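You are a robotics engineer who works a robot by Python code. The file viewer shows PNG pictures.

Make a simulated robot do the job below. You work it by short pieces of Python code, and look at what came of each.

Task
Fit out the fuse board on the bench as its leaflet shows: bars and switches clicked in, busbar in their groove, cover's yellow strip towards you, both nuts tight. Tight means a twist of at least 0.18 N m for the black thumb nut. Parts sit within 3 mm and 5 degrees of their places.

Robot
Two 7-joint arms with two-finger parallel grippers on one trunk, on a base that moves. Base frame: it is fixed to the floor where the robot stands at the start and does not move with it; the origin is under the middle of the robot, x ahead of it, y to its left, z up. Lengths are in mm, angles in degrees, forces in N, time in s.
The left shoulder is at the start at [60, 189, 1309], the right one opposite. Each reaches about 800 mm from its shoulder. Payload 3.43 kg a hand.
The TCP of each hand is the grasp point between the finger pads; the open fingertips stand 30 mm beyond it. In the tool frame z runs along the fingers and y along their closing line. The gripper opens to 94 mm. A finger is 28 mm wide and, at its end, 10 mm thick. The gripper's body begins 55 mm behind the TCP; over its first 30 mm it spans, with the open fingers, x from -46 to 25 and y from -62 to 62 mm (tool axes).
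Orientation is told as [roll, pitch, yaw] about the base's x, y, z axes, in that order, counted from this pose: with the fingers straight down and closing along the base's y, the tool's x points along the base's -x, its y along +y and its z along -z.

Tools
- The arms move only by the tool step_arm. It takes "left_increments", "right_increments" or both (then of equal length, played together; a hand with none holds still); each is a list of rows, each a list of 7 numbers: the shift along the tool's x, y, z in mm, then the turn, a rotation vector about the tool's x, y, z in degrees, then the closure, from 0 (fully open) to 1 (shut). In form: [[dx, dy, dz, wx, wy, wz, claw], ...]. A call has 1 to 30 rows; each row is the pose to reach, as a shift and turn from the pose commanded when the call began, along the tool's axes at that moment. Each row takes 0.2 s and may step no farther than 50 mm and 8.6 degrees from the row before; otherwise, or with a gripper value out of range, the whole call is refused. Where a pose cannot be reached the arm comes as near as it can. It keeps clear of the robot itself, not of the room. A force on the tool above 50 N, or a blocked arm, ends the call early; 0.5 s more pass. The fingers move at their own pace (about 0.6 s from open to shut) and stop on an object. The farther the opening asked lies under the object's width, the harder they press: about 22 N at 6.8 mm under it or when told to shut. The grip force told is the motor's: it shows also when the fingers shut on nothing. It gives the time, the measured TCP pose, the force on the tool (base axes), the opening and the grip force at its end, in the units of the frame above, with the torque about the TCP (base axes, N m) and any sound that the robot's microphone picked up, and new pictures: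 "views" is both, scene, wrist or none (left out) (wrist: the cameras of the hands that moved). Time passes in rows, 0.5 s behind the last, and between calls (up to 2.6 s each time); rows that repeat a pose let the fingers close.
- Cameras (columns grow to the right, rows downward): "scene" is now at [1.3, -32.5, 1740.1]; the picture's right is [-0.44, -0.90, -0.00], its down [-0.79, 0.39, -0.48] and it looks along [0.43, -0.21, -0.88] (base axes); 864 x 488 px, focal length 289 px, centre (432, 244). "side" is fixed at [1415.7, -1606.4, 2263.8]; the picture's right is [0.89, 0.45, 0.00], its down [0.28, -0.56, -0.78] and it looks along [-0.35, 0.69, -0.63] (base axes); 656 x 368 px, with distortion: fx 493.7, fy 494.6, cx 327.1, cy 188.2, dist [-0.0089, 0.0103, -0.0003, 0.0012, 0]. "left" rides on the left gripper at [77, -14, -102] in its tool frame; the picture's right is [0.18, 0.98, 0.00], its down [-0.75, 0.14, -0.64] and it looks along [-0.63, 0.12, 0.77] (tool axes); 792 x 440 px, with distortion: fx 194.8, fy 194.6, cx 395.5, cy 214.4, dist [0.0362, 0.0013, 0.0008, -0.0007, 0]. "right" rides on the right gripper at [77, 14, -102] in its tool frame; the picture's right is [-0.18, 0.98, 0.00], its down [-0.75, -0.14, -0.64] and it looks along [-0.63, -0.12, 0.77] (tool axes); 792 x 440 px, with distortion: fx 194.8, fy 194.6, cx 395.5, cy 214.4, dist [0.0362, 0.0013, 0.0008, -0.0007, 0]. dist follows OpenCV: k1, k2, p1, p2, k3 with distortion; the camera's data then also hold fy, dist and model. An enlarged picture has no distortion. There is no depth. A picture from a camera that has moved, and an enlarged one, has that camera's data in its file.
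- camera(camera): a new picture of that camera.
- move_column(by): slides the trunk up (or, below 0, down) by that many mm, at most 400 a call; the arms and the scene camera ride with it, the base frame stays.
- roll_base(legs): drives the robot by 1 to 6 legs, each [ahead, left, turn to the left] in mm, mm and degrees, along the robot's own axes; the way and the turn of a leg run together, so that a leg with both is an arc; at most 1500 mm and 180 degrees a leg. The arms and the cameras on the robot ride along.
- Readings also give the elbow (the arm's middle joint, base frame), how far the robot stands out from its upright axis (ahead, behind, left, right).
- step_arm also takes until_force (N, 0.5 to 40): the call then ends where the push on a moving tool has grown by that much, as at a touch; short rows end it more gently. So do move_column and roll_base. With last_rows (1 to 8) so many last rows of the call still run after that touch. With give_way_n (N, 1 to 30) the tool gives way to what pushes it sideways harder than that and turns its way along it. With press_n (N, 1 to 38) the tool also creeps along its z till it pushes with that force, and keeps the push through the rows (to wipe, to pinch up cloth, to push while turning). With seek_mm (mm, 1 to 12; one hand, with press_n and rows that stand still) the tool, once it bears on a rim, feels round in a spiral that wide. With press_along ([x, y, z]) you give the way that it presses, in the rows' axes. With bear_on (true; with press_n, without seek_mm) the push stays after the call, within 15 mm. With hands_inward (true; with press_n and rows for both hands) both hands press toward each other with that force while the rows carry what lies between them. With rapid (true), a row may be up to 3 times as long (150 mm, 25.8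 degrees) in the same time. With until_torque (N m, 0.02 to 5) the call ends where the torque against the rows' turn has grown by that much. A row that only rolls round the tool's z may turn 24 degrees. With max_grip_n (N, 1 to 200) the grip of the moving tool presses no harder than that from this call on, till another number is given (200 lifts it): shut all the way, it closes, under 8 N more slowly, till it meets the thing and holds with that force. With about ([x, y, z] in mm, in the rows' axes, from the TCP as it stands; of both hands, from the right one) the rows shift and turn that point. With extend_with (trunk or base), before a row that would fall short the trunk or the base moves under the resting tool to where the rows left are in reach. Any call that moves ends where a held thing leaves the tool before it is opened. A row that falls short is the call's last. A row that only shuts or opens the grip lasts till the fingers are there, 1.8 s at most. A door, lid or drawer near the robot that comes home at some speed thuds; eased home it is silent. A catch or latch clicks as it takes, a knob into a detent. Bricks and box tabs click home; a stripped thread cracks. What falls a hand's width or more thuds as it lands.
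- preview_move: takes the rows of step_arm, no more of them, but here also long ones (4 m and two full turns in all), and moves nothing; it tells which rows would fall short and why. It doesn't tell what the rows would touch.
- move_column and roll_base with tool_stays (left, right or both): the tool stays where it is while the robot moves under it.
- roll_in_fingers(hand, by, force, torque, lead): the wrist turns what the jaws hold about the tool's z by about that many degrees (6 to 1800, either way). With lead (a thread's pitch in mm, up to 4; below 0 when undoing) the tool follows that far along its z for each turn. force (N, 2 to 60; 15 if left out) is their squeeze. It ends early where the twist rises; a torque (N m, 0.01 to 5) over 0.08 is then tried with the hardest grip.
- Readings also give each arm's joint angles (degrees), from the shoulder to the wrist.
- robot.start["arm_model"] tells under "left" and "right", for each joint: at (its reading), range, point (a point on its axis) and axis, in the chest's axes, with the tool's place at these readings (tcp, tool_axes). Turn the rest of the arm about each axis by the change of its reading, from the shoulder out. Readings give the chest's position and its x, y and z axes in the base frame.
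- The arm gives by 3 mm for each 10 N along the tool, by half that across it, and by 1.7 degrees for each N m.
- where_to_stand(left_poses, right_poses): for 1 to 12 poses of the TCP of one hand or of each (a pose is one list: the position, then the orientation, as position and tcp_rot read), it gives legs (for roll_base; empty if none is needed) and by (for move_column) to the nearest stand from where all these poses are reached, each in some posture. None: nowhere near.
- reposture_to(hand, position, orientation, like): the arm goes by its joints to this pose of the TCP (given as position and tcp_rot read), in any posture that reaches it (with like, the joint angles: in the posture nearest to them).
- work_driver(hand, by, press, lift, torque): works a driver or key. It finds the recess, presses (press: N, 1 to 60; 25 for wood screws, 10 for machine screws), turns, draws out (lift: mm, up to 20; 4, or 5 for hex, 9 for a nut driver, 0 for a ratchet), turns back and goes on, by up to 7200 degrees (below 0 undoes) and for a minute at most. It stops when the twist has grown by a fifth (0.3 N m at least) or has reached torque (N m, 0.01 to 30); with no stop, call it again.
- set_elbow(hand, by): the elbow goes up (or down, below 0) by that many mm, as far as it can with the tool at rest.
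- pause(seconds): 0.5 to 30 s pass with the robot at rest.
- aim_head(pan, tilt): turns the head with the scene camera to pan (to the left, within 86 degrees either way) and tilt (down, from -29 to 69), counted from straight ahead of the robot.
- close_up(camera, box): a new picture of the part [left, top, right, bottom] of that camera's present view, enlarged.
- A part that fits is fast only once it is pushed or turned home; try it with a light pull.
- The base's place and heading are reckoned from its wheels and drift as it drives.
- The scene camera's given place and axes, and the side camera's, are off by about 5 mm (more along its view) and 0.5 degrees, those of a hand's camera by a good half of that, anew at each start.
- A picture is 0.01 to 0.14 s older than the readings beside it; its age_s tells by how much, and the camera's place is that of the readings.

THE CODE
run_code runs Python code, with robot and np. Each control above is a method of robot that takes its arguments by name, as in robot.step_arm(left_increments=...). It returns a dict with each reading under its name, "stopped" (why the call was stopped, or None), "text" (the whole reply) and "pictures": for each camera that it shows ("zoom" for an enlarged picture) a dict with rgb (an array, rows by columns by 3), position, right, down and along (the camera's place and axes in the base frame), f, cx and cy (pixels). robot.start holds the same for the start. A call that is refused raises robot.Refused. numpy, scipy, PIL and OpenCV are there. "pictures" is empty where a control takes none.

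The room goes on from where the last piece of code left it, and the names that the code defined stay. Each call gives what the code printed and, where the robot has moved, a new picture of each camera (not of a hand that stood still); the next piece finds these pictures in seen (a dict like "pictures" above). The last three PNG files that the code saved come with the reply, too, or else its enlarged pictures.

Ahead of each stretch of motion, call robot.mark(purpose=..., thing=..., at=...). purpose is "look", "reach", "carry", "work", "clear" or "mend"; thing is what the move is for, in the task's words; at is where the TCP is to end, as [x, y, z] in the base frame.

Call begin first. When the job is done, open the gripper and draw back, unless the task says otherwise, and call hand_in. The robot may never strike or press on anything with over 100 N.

Request:
begin()

```text
The code runs in /workdir/runs/start0.
time_s: 0.0
left_position: [352.2, 1.9, 1134.2]
left_tcp_rot: [0.1, 0.0, 0.0]
left_force: [0.2, -0.2, 0.4]
left_torque: [0.0, 0.02, -0.01]
left_opening: 94.0
left_gripper_force: 0.1
left_joint angles: [-32.6, 18.9, 21.0, 110.5, 0.1, 29.4, 32.5]
left_elbow: [211.9, 93.6, 1557.6]
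right_position: [207.2, -515.9, 1098.3]
right_tcp_rot: [0.1, 0.0, 0.1]
right_force: [0.4, -0.1, -0.4]
right_torque: [-0.05, 0.05, 0.01]
right_opening: 93.6
right_gripper_force: 0.0
right_joint angles: [65.8, 22.7, 26.9, 103.8, 0.0, 26.6, -65.8]
right_elbow: [146.5, -375.0, 1529.8]
trunk travel left (down, up): [-881.0, 109.0]
robot x, y, heading: [0.9, -1.7, 0.2]
stands out: [405.0, 230.0, 277.0, 578.0]
chest position: [0.8, -2.6, 1307.9]
chest axes: [[1.0, 0.0, -0.0008], [0.0, 1.0, 0.0015], [0.0008, -0.0015, 1.0]]
head pan, tilt: [-26.4, 61.3]
at 0 s; pictures: scene, right, left, side
```

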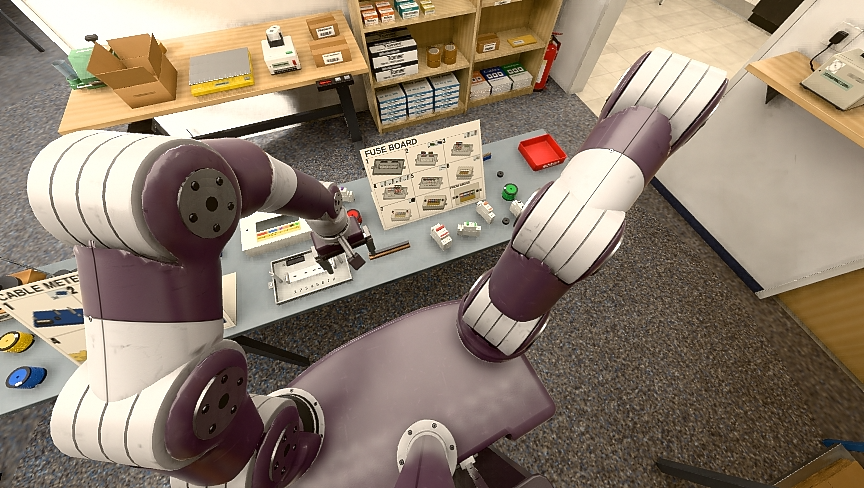

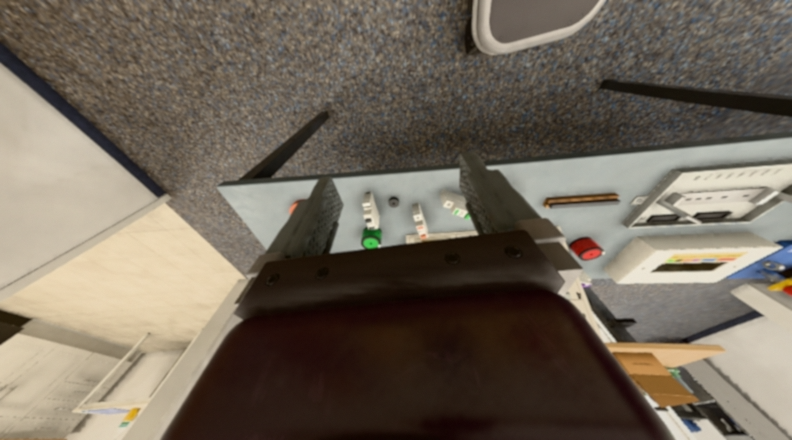

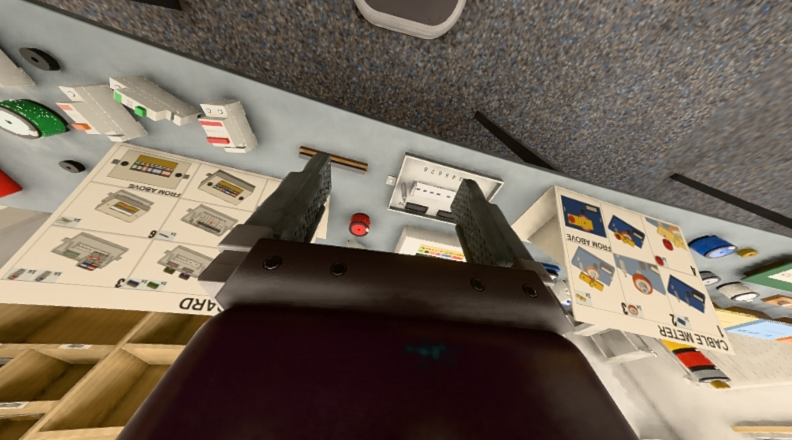

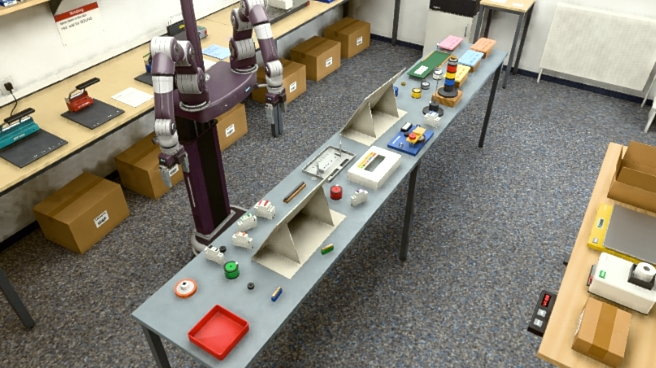

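```python
from PIL import Image
import cv2
def save(p,name):
    Image.fromarray(np.asarray(p['rgb']).astype(np.uint8)).save(name)
def zoom(cam,box,name=None):
    r=robot.close_up(camera=cam,box=box)
    p=r['pictures']['zoom']
    if name: save(p,name)
    return p
z1=zoom('scene',[350,110,500,240],'z1.png')
print(z1['rgb'].shape,{k:v for k,v in z1.items() if k!='rgb'})
print(robot.start.keys())
print(robot.start['arm_model'])
```

```text
(488, 864, 3) {'position': array([ 1.3000e+00, -3.2500e+01,  1.7401e+03]), 'right': array([-0.4448, -0.8956, -0.001 ]), 'down': array([-0.7859,  0.3909, -0.4792]), 'along': array([ 0.4296, -0.2124, -0.8777]), 'f': 1085.2, 'cx': 458.3, 'cy': 503.0, 'age_s': 0.093}
dict_keys(['stopped', 'text', 'time_s', 'left_position', 'left_tcp_rot', 'left_force', 'left_torque', 'left_opening', 'left_gripper_force', 'left_joint angles', 'left_elbow', 'right_position', 'right_tcp_rot', 'right_force', 'right_torque', 'right_opening', 'right_gripper_force', 'right_joint angles', 'right_elbow', 'trunk travel left (down, up)', 'robot x, y, heading', 'stands out', 'chest position', 'chest axes', 'head pan, tilt', 'pictures', 'arm_model'])
{'left': {'at': [-32.63, 18.93, 21.03, 110.54, 0.13, 29.37, 32.49], 'range': [[-129.0, 129.0], [-18.0, 155.0], [-26.0, 95.0], [2.0, 147.0], [-164.0, 164.0], [-115.0, 55.0], [-172.0, 172.0]], 'point': [[59.0, 190.7, -99.8], [58.9, 190.8, 0.2], [102.2, 163.3, 150.4], [210.4, 94.2, 250.0], [271.7, 54.8, 191.9], [348.1, 5.7, 31.9], [348.3, 5.5, -38.1]], 'axis': [[-0.0008, 0.0015, 1.0], [0.5392, 0.8422, -0.0009], [0.5392, 0.8422, -0.0009], [0.5392, 0.8422, -0.0009], [-0.4154, 0.2668, 0.8696], [0.5375, 0.8433, -0.002], [-0.0022, 0.0037, 1.0]], 'slides': [False, False, False, False, False, False, False], 'tcp': [348.6, 5.0, -173.1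], 'tool_axes': [[-1.0, 0.0003, -0.0022], [0.0003, 1.0, -0.0037], [0.0022, -0.0037, -1.0]]}, 'right': {'at': [65.82, 22.66, 26.91, 103.82, -0.03, 26.58, -65.8], 'range': [[-129.0, 129.0], [-18.0, 155.0], [-26.0, 95.0], [2.0, 147.0], [-164.0, 164.0], [-115.0, 55.0], [-172.0, 172.0]], 'point': [[59.0, -187.0, -99.3], [58.9, -186.8, 0.7], [83.9, -242.4, 147.3], [142.5, -373.0, 224.2], [171.1, -436.8, 162.4], [205.0, -512.2, -1.9], [205.1, -512.4, -71.9]], 'axis': [[0.0008, -0.0015, -1.0], [0.9123, 0.4095, 0.0001], [0.9123, 0.4095, 0.0001], [0.9123, 0.4095, 0.0001], [0.1842, -0.41, -0.8933], [0.9121, 0.41, -0.0001], [0.0008, -0.0021, -1.0]], 'slides': [False, False, False, False, False, False, False], 'tcp': [205.2, -512.6, -206.9], 'tool_axes': [[-1.0, -0.0001, -0.0008], [-0.0001, 1.0, -0.0021], [0.0008, -0.0021, -1.0]]}}
at 0 s; pictures: z1.png
```

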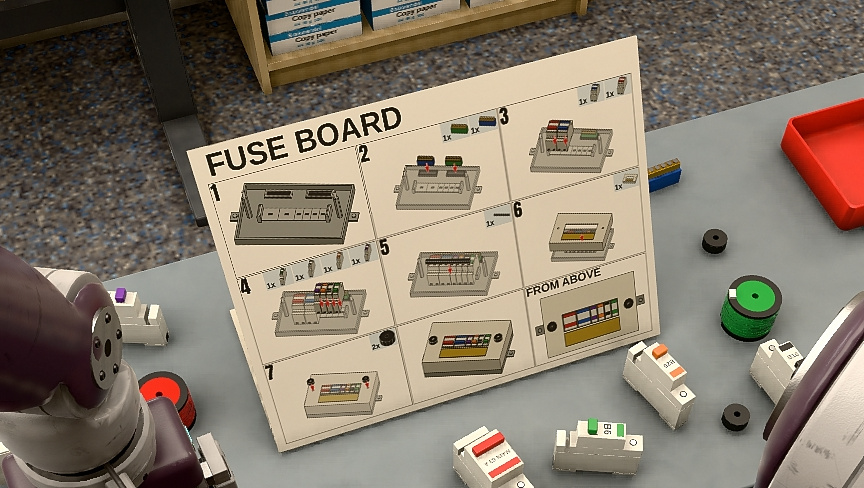

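```python
def zbig(cam,box,name,scale=1.6):
    p=zoom(cam,box)
    im=Image.fromarray(p['rgb'])
    im=im.resize((int(im.width*scale),int(im.height*scale)),Image.LANCZOS)
    im.save(name)
    return p
a=zbig('scene',[398,135,448,170],'a.png')
b=zbig('scene',[438,125,484,160],'b.png')
c=zbig('scene',[368,170,418,205],'c.png')
print(a['f'],b['f'])
```

```text
4030.9 4030.9
at 0 s; pictures: a.png, b.png, c.png
```

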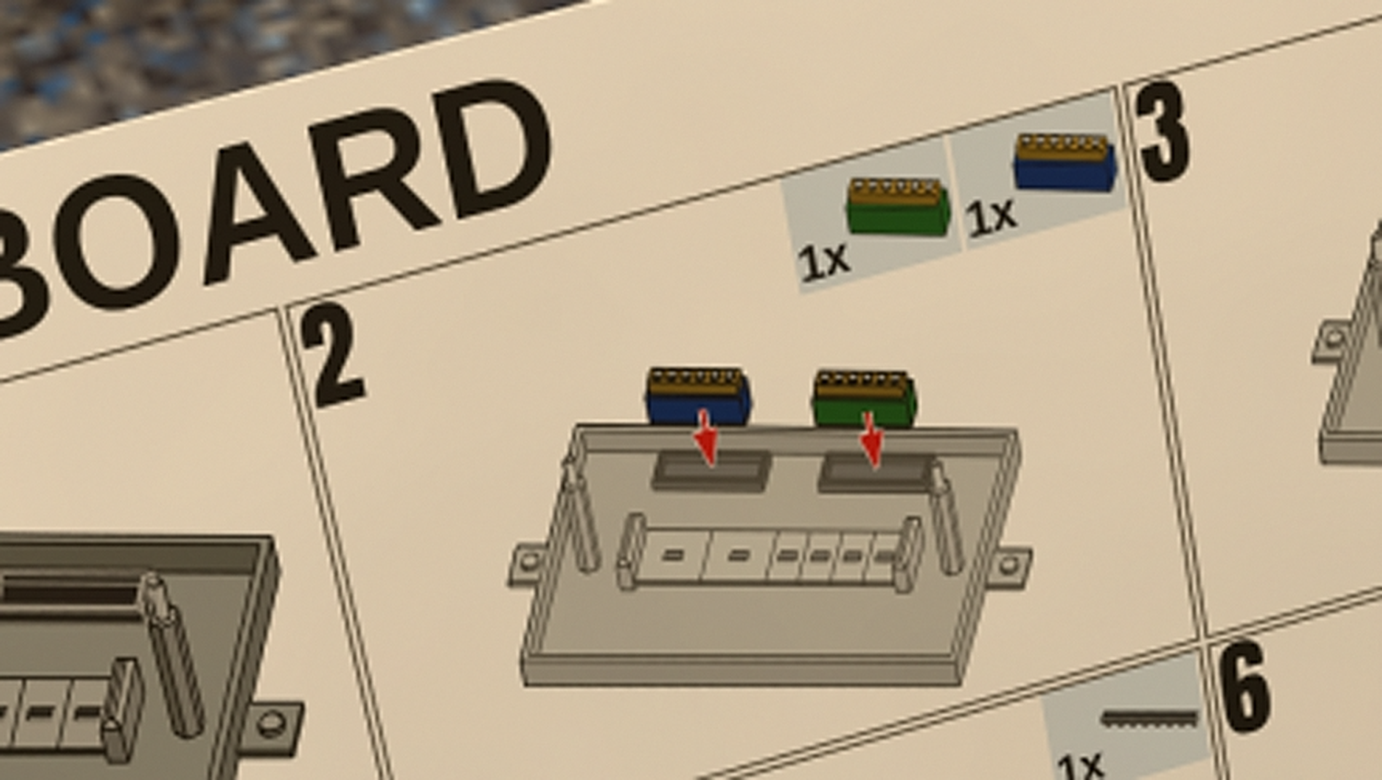

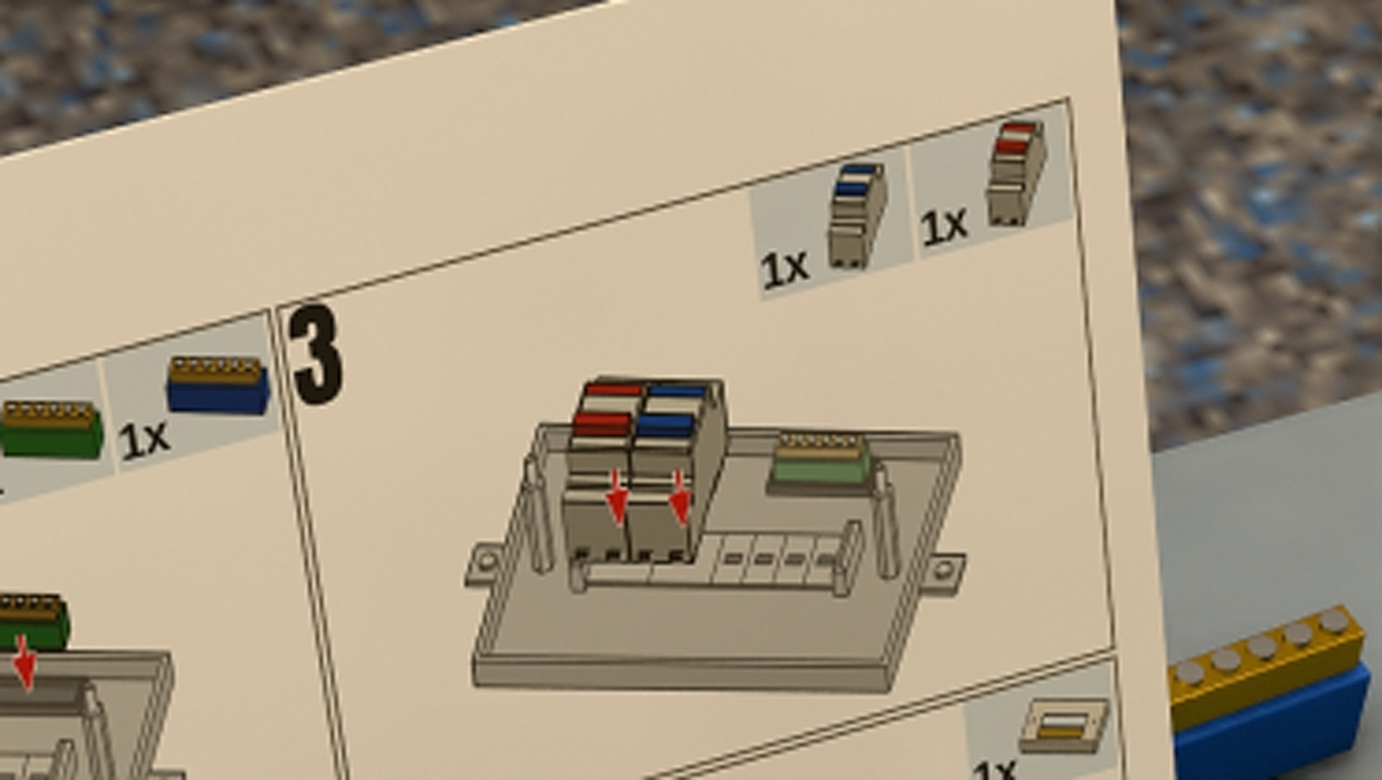

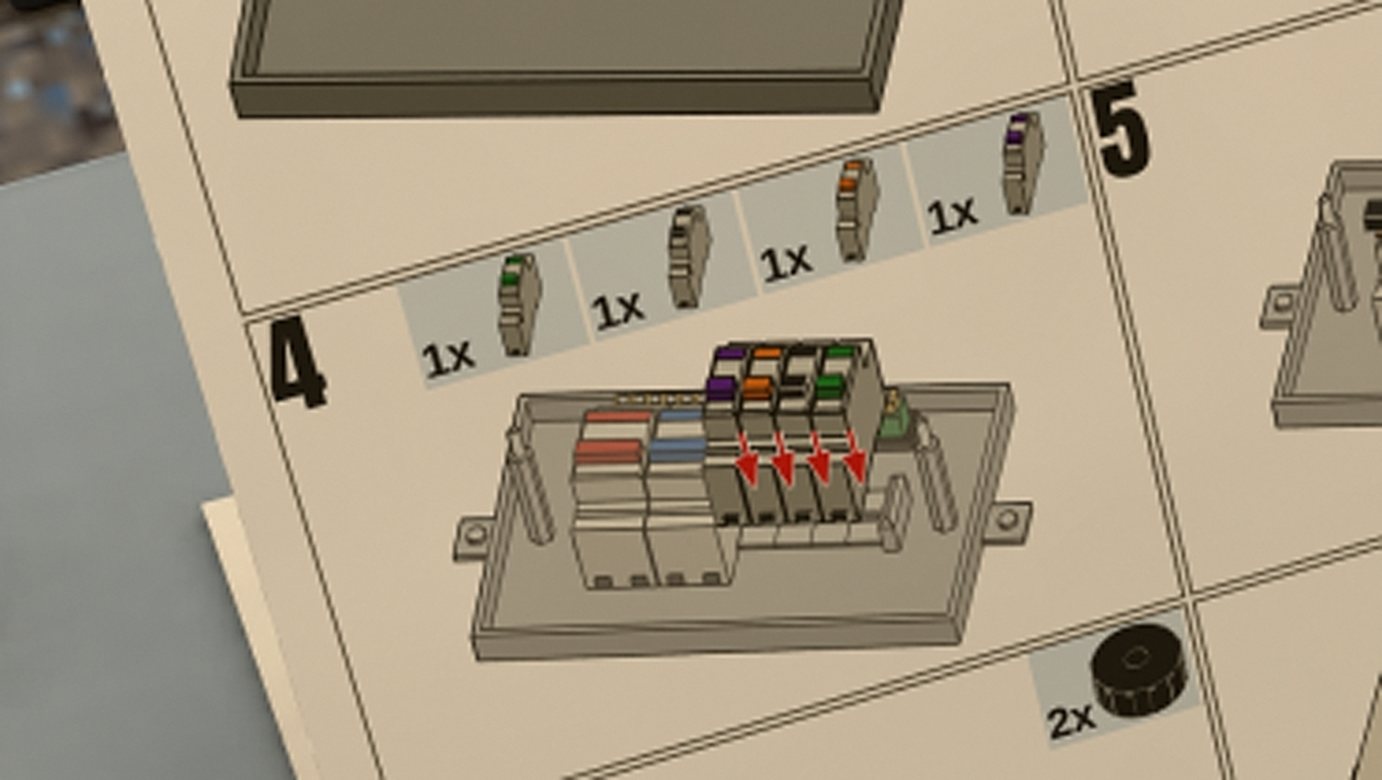

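```python
a=zbig('scene',[410,163,456,195],'a.png')
b=zbig('scene',[440,155,490,213],'b.png')
c=zbig('scene',[378,190,456,232],'c.png')
```

```text
at 0 s; pictures: a.png, b.png, c.png
```

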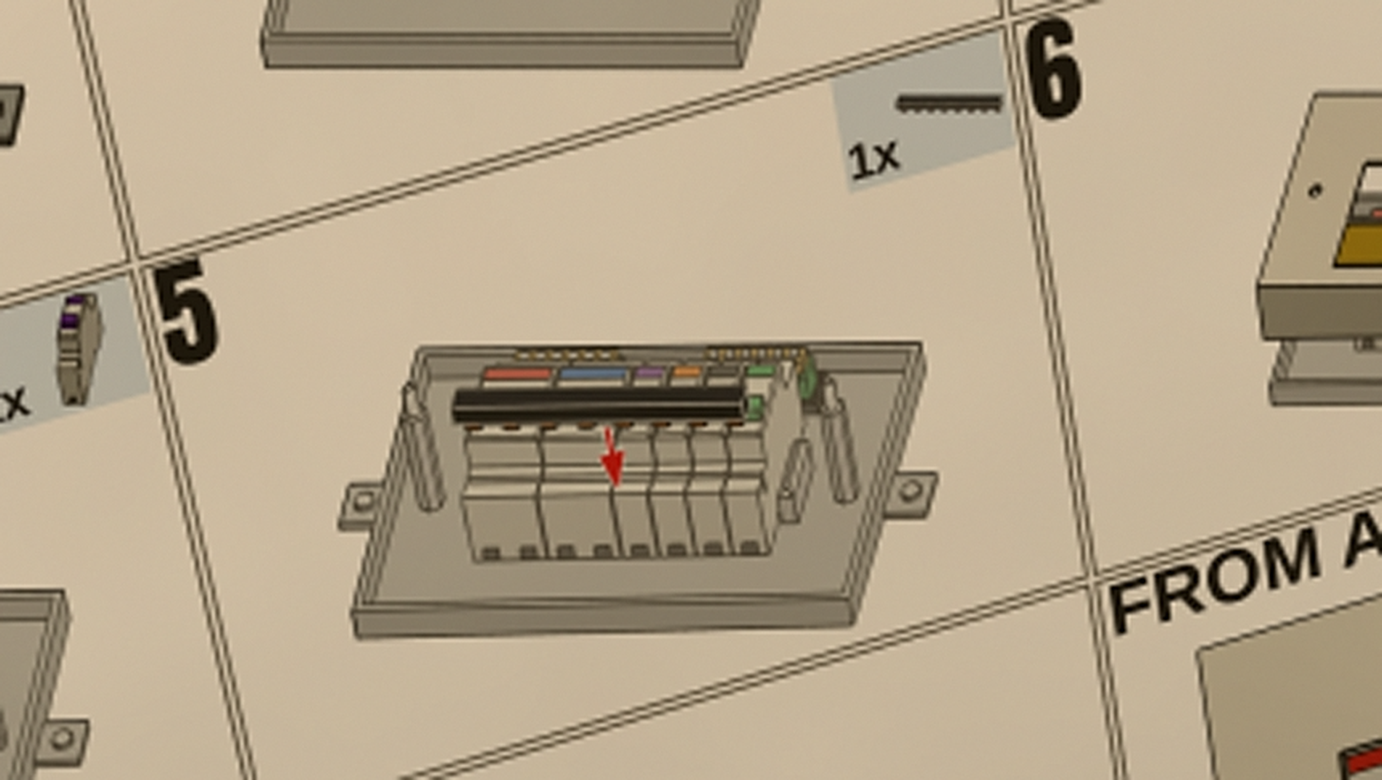

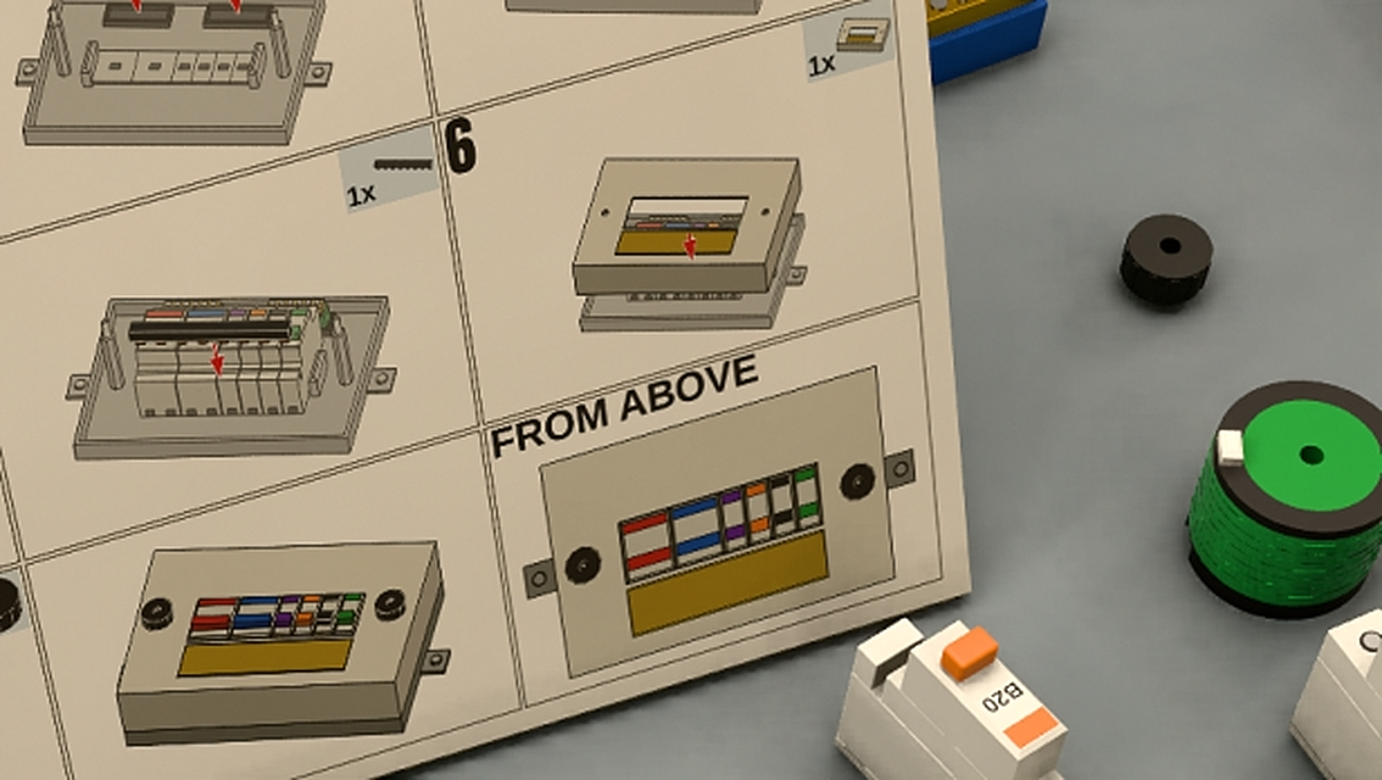

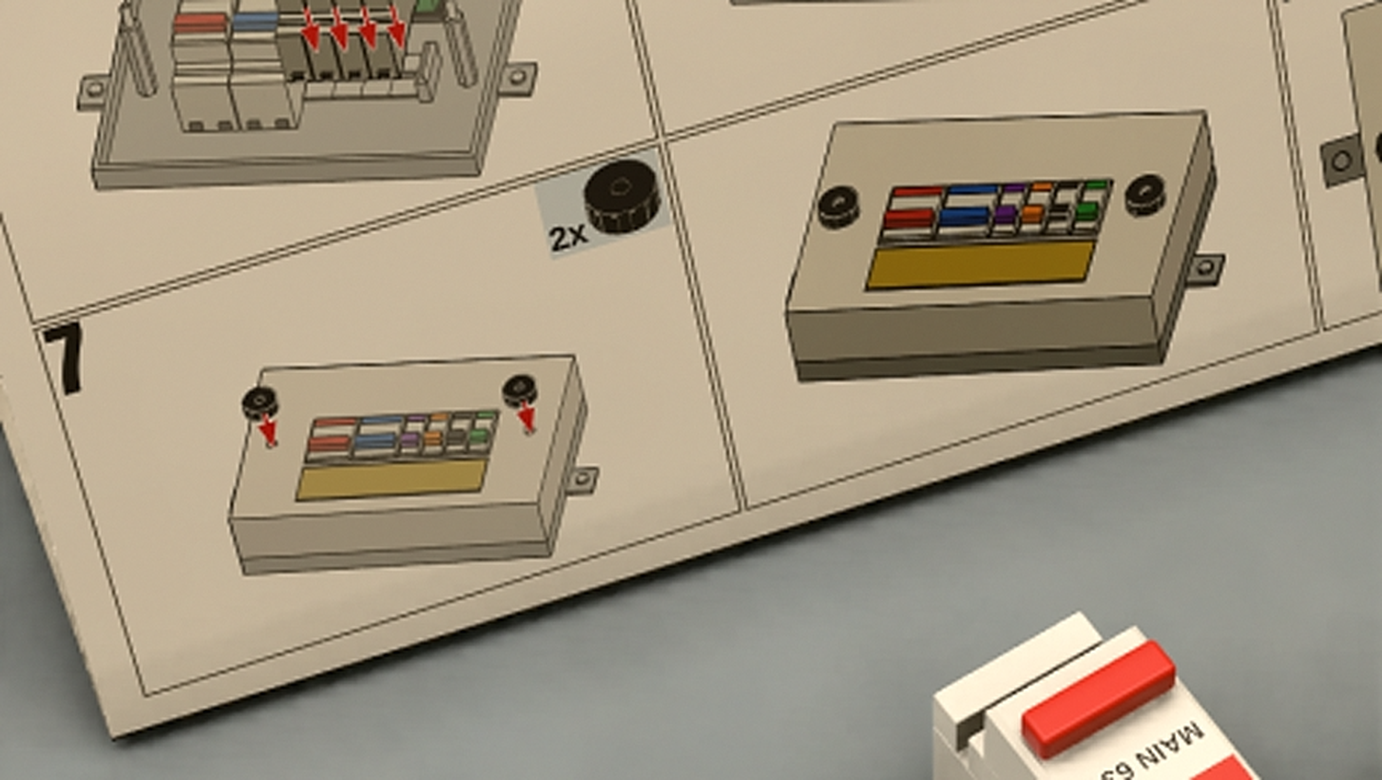

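```python
a=zbig('scene',[230,170,430,310],'a.png')
b=zbig('side',[170,170,350,320],'b.png',2)
c=zbig('side',[280,120,440,220],'c.png',2)
```

```text
at 0 s; pictures: a.png, b.png, c.png
```

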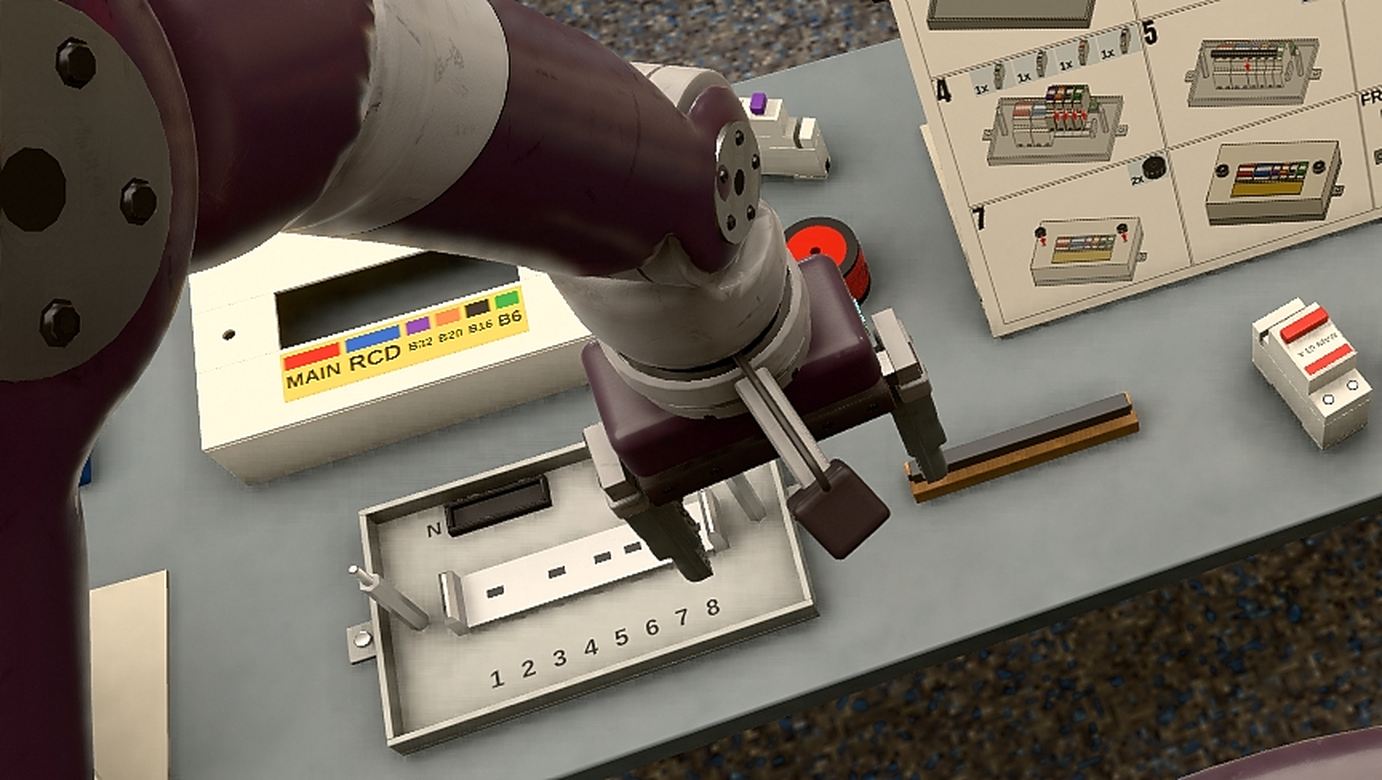

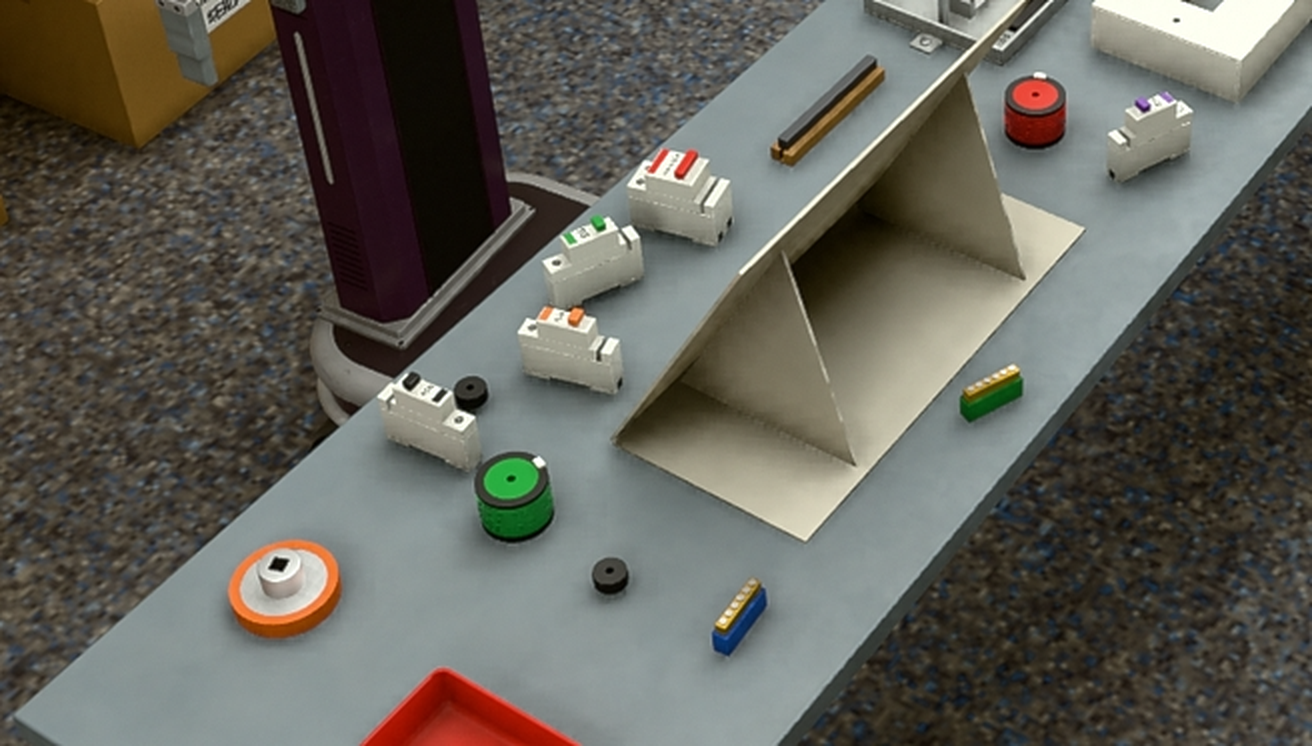

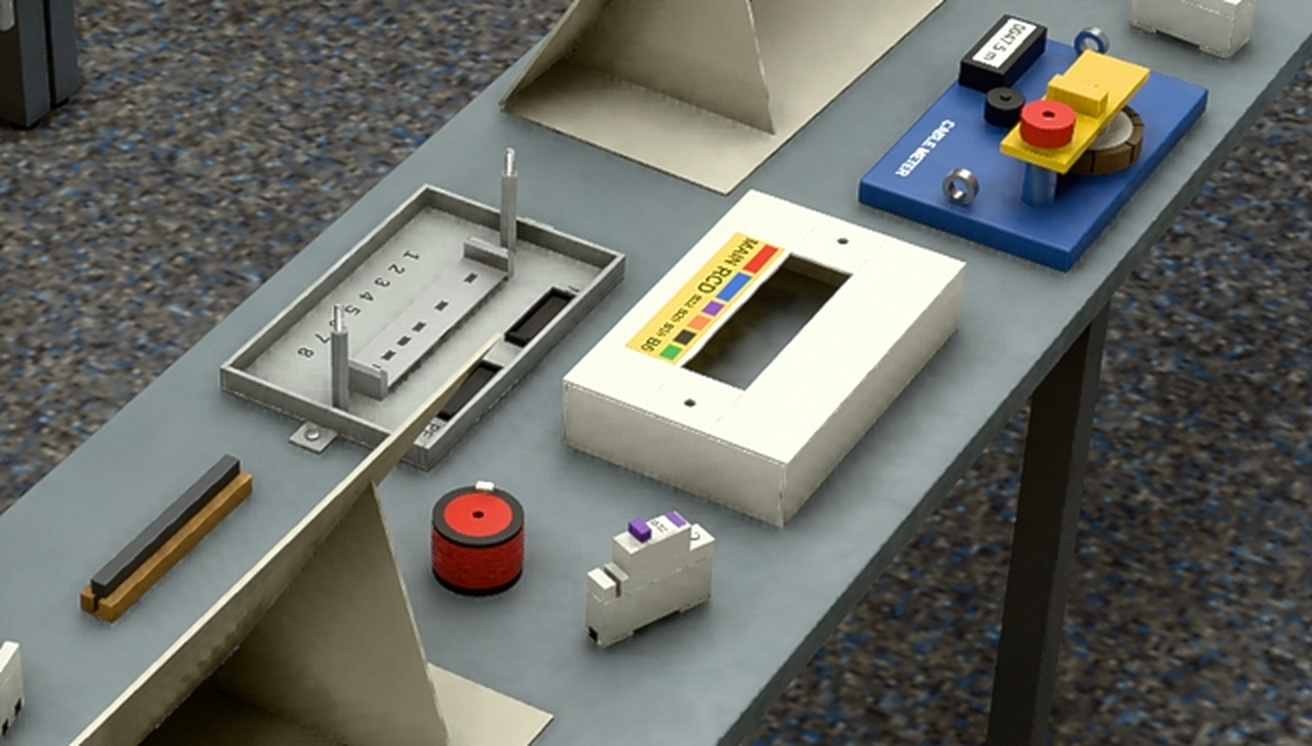

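```python
a=zbig('side',[385,80,475,150],'a.png',2)
b=zbig('left',[370,130,520,260],'b.png',1.7)
c=zbig('scene',[420,165,540,260],'c.png',1.6)
```

```text
at 0 s; pictures: a.png, b.png, c.png
```

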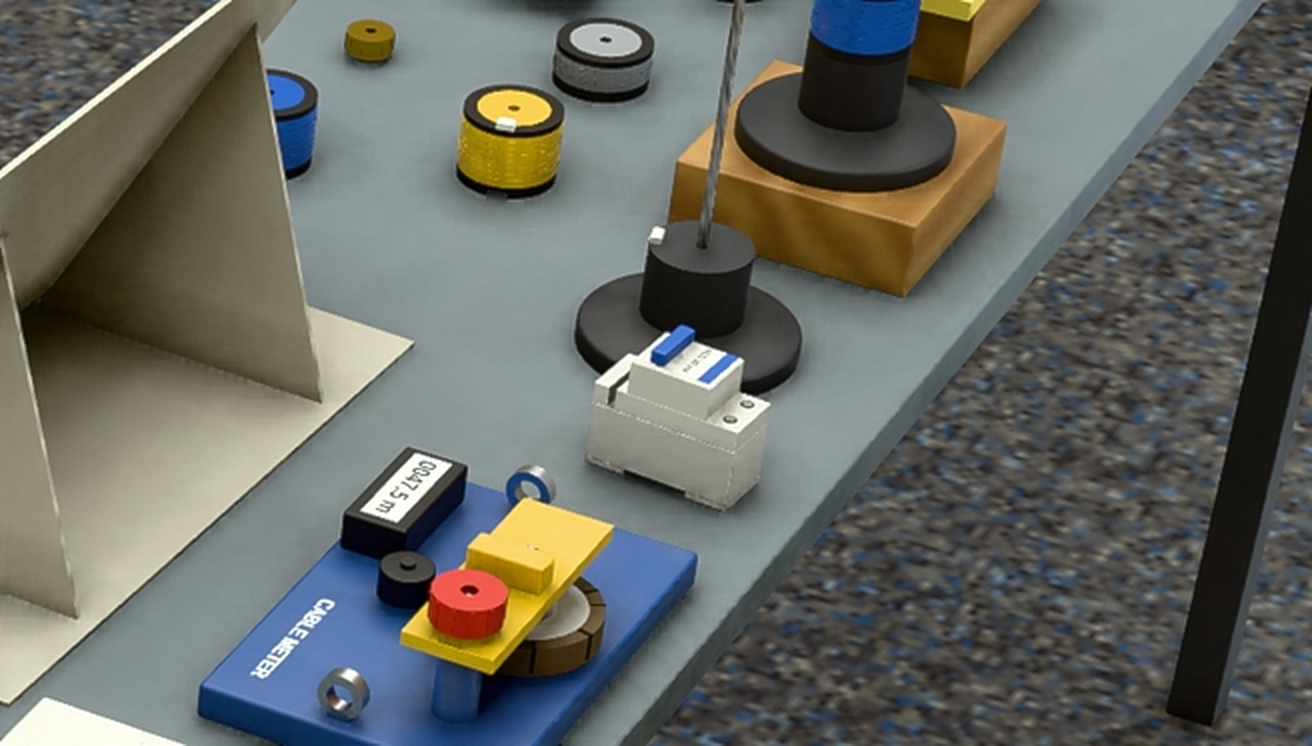

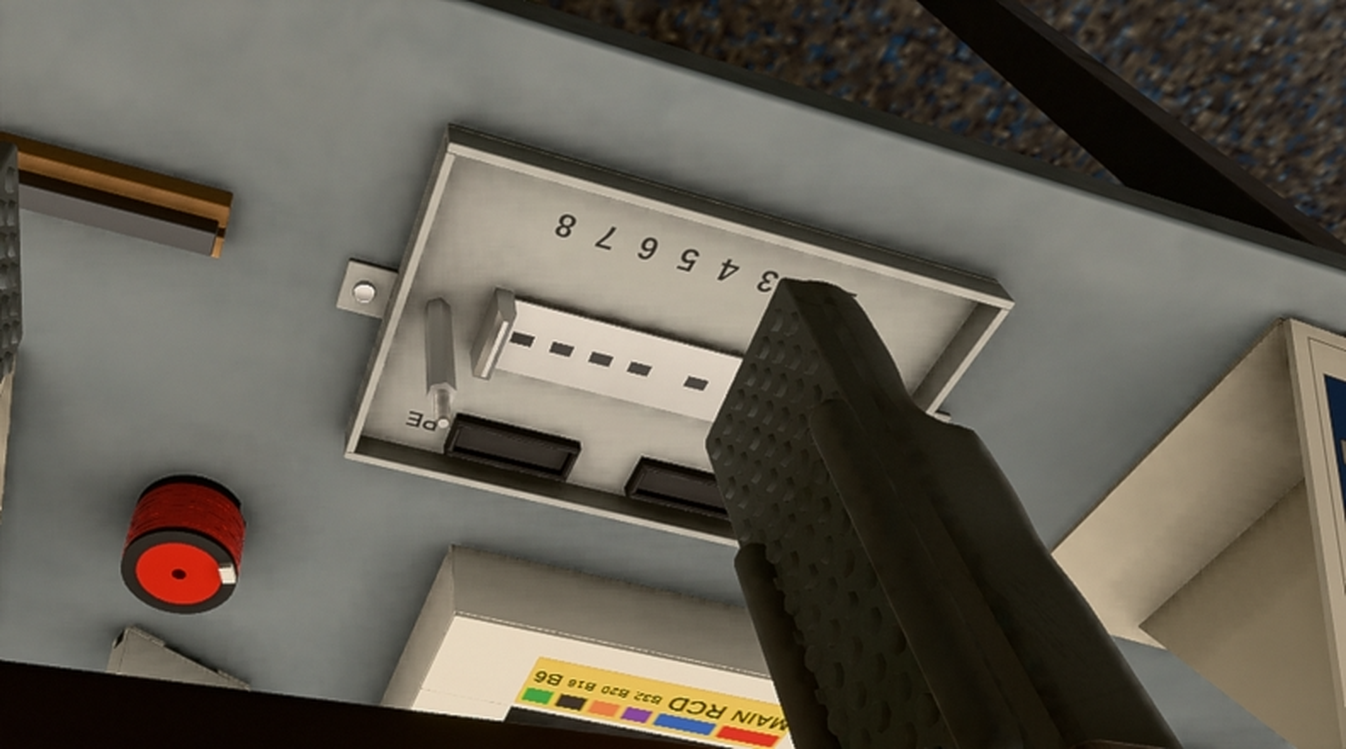

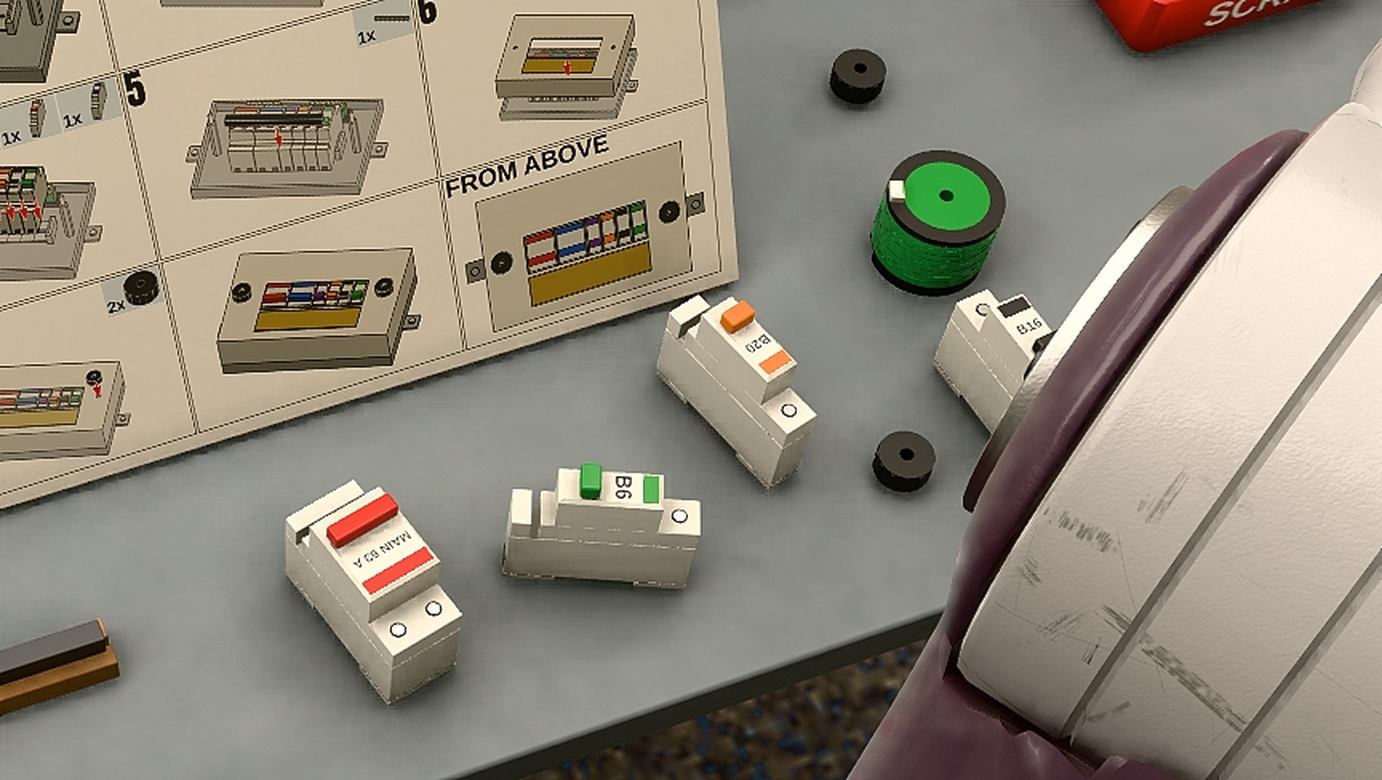

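```python
from scipy.spatial.transform import Rotation as Rot
from scipy.optimize import least_squares
np.set_printoptions(precision=2,suppress=True,linewidth=160)
P={}
def Z(key,cam,box,W=1400):
    r=robot.close_up(camera=cam,box=box)
    p=dict(r['pictures']['zoom'])
    s=W/p['rgb'].shape[1]
    p['s']=s; p['cam']=cam
    p['reading']={k:v for k,v in r.items() if k not in('pictures','text')}
    im=cv2.resize(p['rgb'],None,fx=s,fy=s,interpolation=cv2.INTER_CUBIC)
    p['big']=im
    Image.fromarray(im).save(key+'.png')
    P[key]=p
    return p
def ray(p,u,v):
    if isinstance(p,str): p=P[p]
    s=p.get('s',1)
    u=(u+.5)/s-.5; v=(v+.5)/s-.5
    x=(u-p['cx'])/p['f']; y=(v-p['cy'])/p.get('fy',p['f'])
    if p.get('dist') is not None:
        x,y=cv2.undistortPoints(np.array([[[x,y]]],float),np.eye(3),np.array(p['dist'],float))[0,0]
    d=np.array(p['right'])*x+np.array(p['down'])*y+np.array(p['along'])
    return np.array(p['position'],float),d/np.linalg.norm(d)
def onz(p,u,v,z):
    o,d=ray(p,u,v); return o+d*(z-o[2])/d[2]
def tri(*obs):
    A=np.zeros((3,3));b=np.zeros(3);R=[]
    for p,u,v in obs:
        o,d=ray(p,u,v);M=np.eye(3)-np.outer(d,d);A+=M;b+=M@o;R.append((o,M))
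    x=np.linalg.solve(A,b)
    return x,[round(float(np.linalg.norm(M@(x-o))),1) for o,M in R]
def proj(p,X):
    if isinstance(p,str): p=P[p]
    X=np.asarray(X,float)-p['position']
    x=X@p['right']/(X@p['along']); y=X@p['down']/(X@p['along'])
    s=p.get('s',1)
    return np.stack([(x*p['f']+p['cx']+.5)*s-.5,(y*p.get('fy',p['f'])+p['cy']+.5)*s-.5],-1)
p=Z('s_board','scene',[255,240,375,308]); print(p['f'],p['reading'])
p=Z('d_board','side',[290,138,370,184]); print(p['f'])
p=Z('l_board','left',[375,145,510,225]); print(p['f'],{k:v for k,v in p.items() if k not in('rgb','big','reading')})
print({k:v for k,v in robot.start['pictures']['left'].items() if k!='rgb'})
```

```text
2074.7 {'stopped': None, '7.18 times; it has an f, cx and cy of its own': ''}
4015.0
1076.9 {'position': array([ 272.5,  -13.3, 1236. ]), 'right': array([-0.18,  0.98, -0.  ]), 'down': array([0.75, 0.14, 0.64]), 'along': array([ 0.63,  0.12, -0.77]), 'f': 1076.9, 'cx': 139.5, 'cy': 382.1, 'age_s': 0.097, 's': 1.7676767676767677, 'cam': 'left'}
{'position': array([ 272.5,  -13.3, 1236. ]), 'right': array([-0.18,  0.98, -0.  ]), 'down': array([0.75, 0.14, 0.64]), 'along': array([ 0.63,  0.12, -0.77]), 'f': 194.8, 'cx': 395.5, 'cy': 214.4, 'fy': 194.6, 'dist': array([ 0.04,  0.  ,  0.  , -0.  ,  0.  ]), 'model': 'radial', 'age_s': 0.097}
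at 0 s; pictures: s_board.png, d_board.png, l_board.png
```

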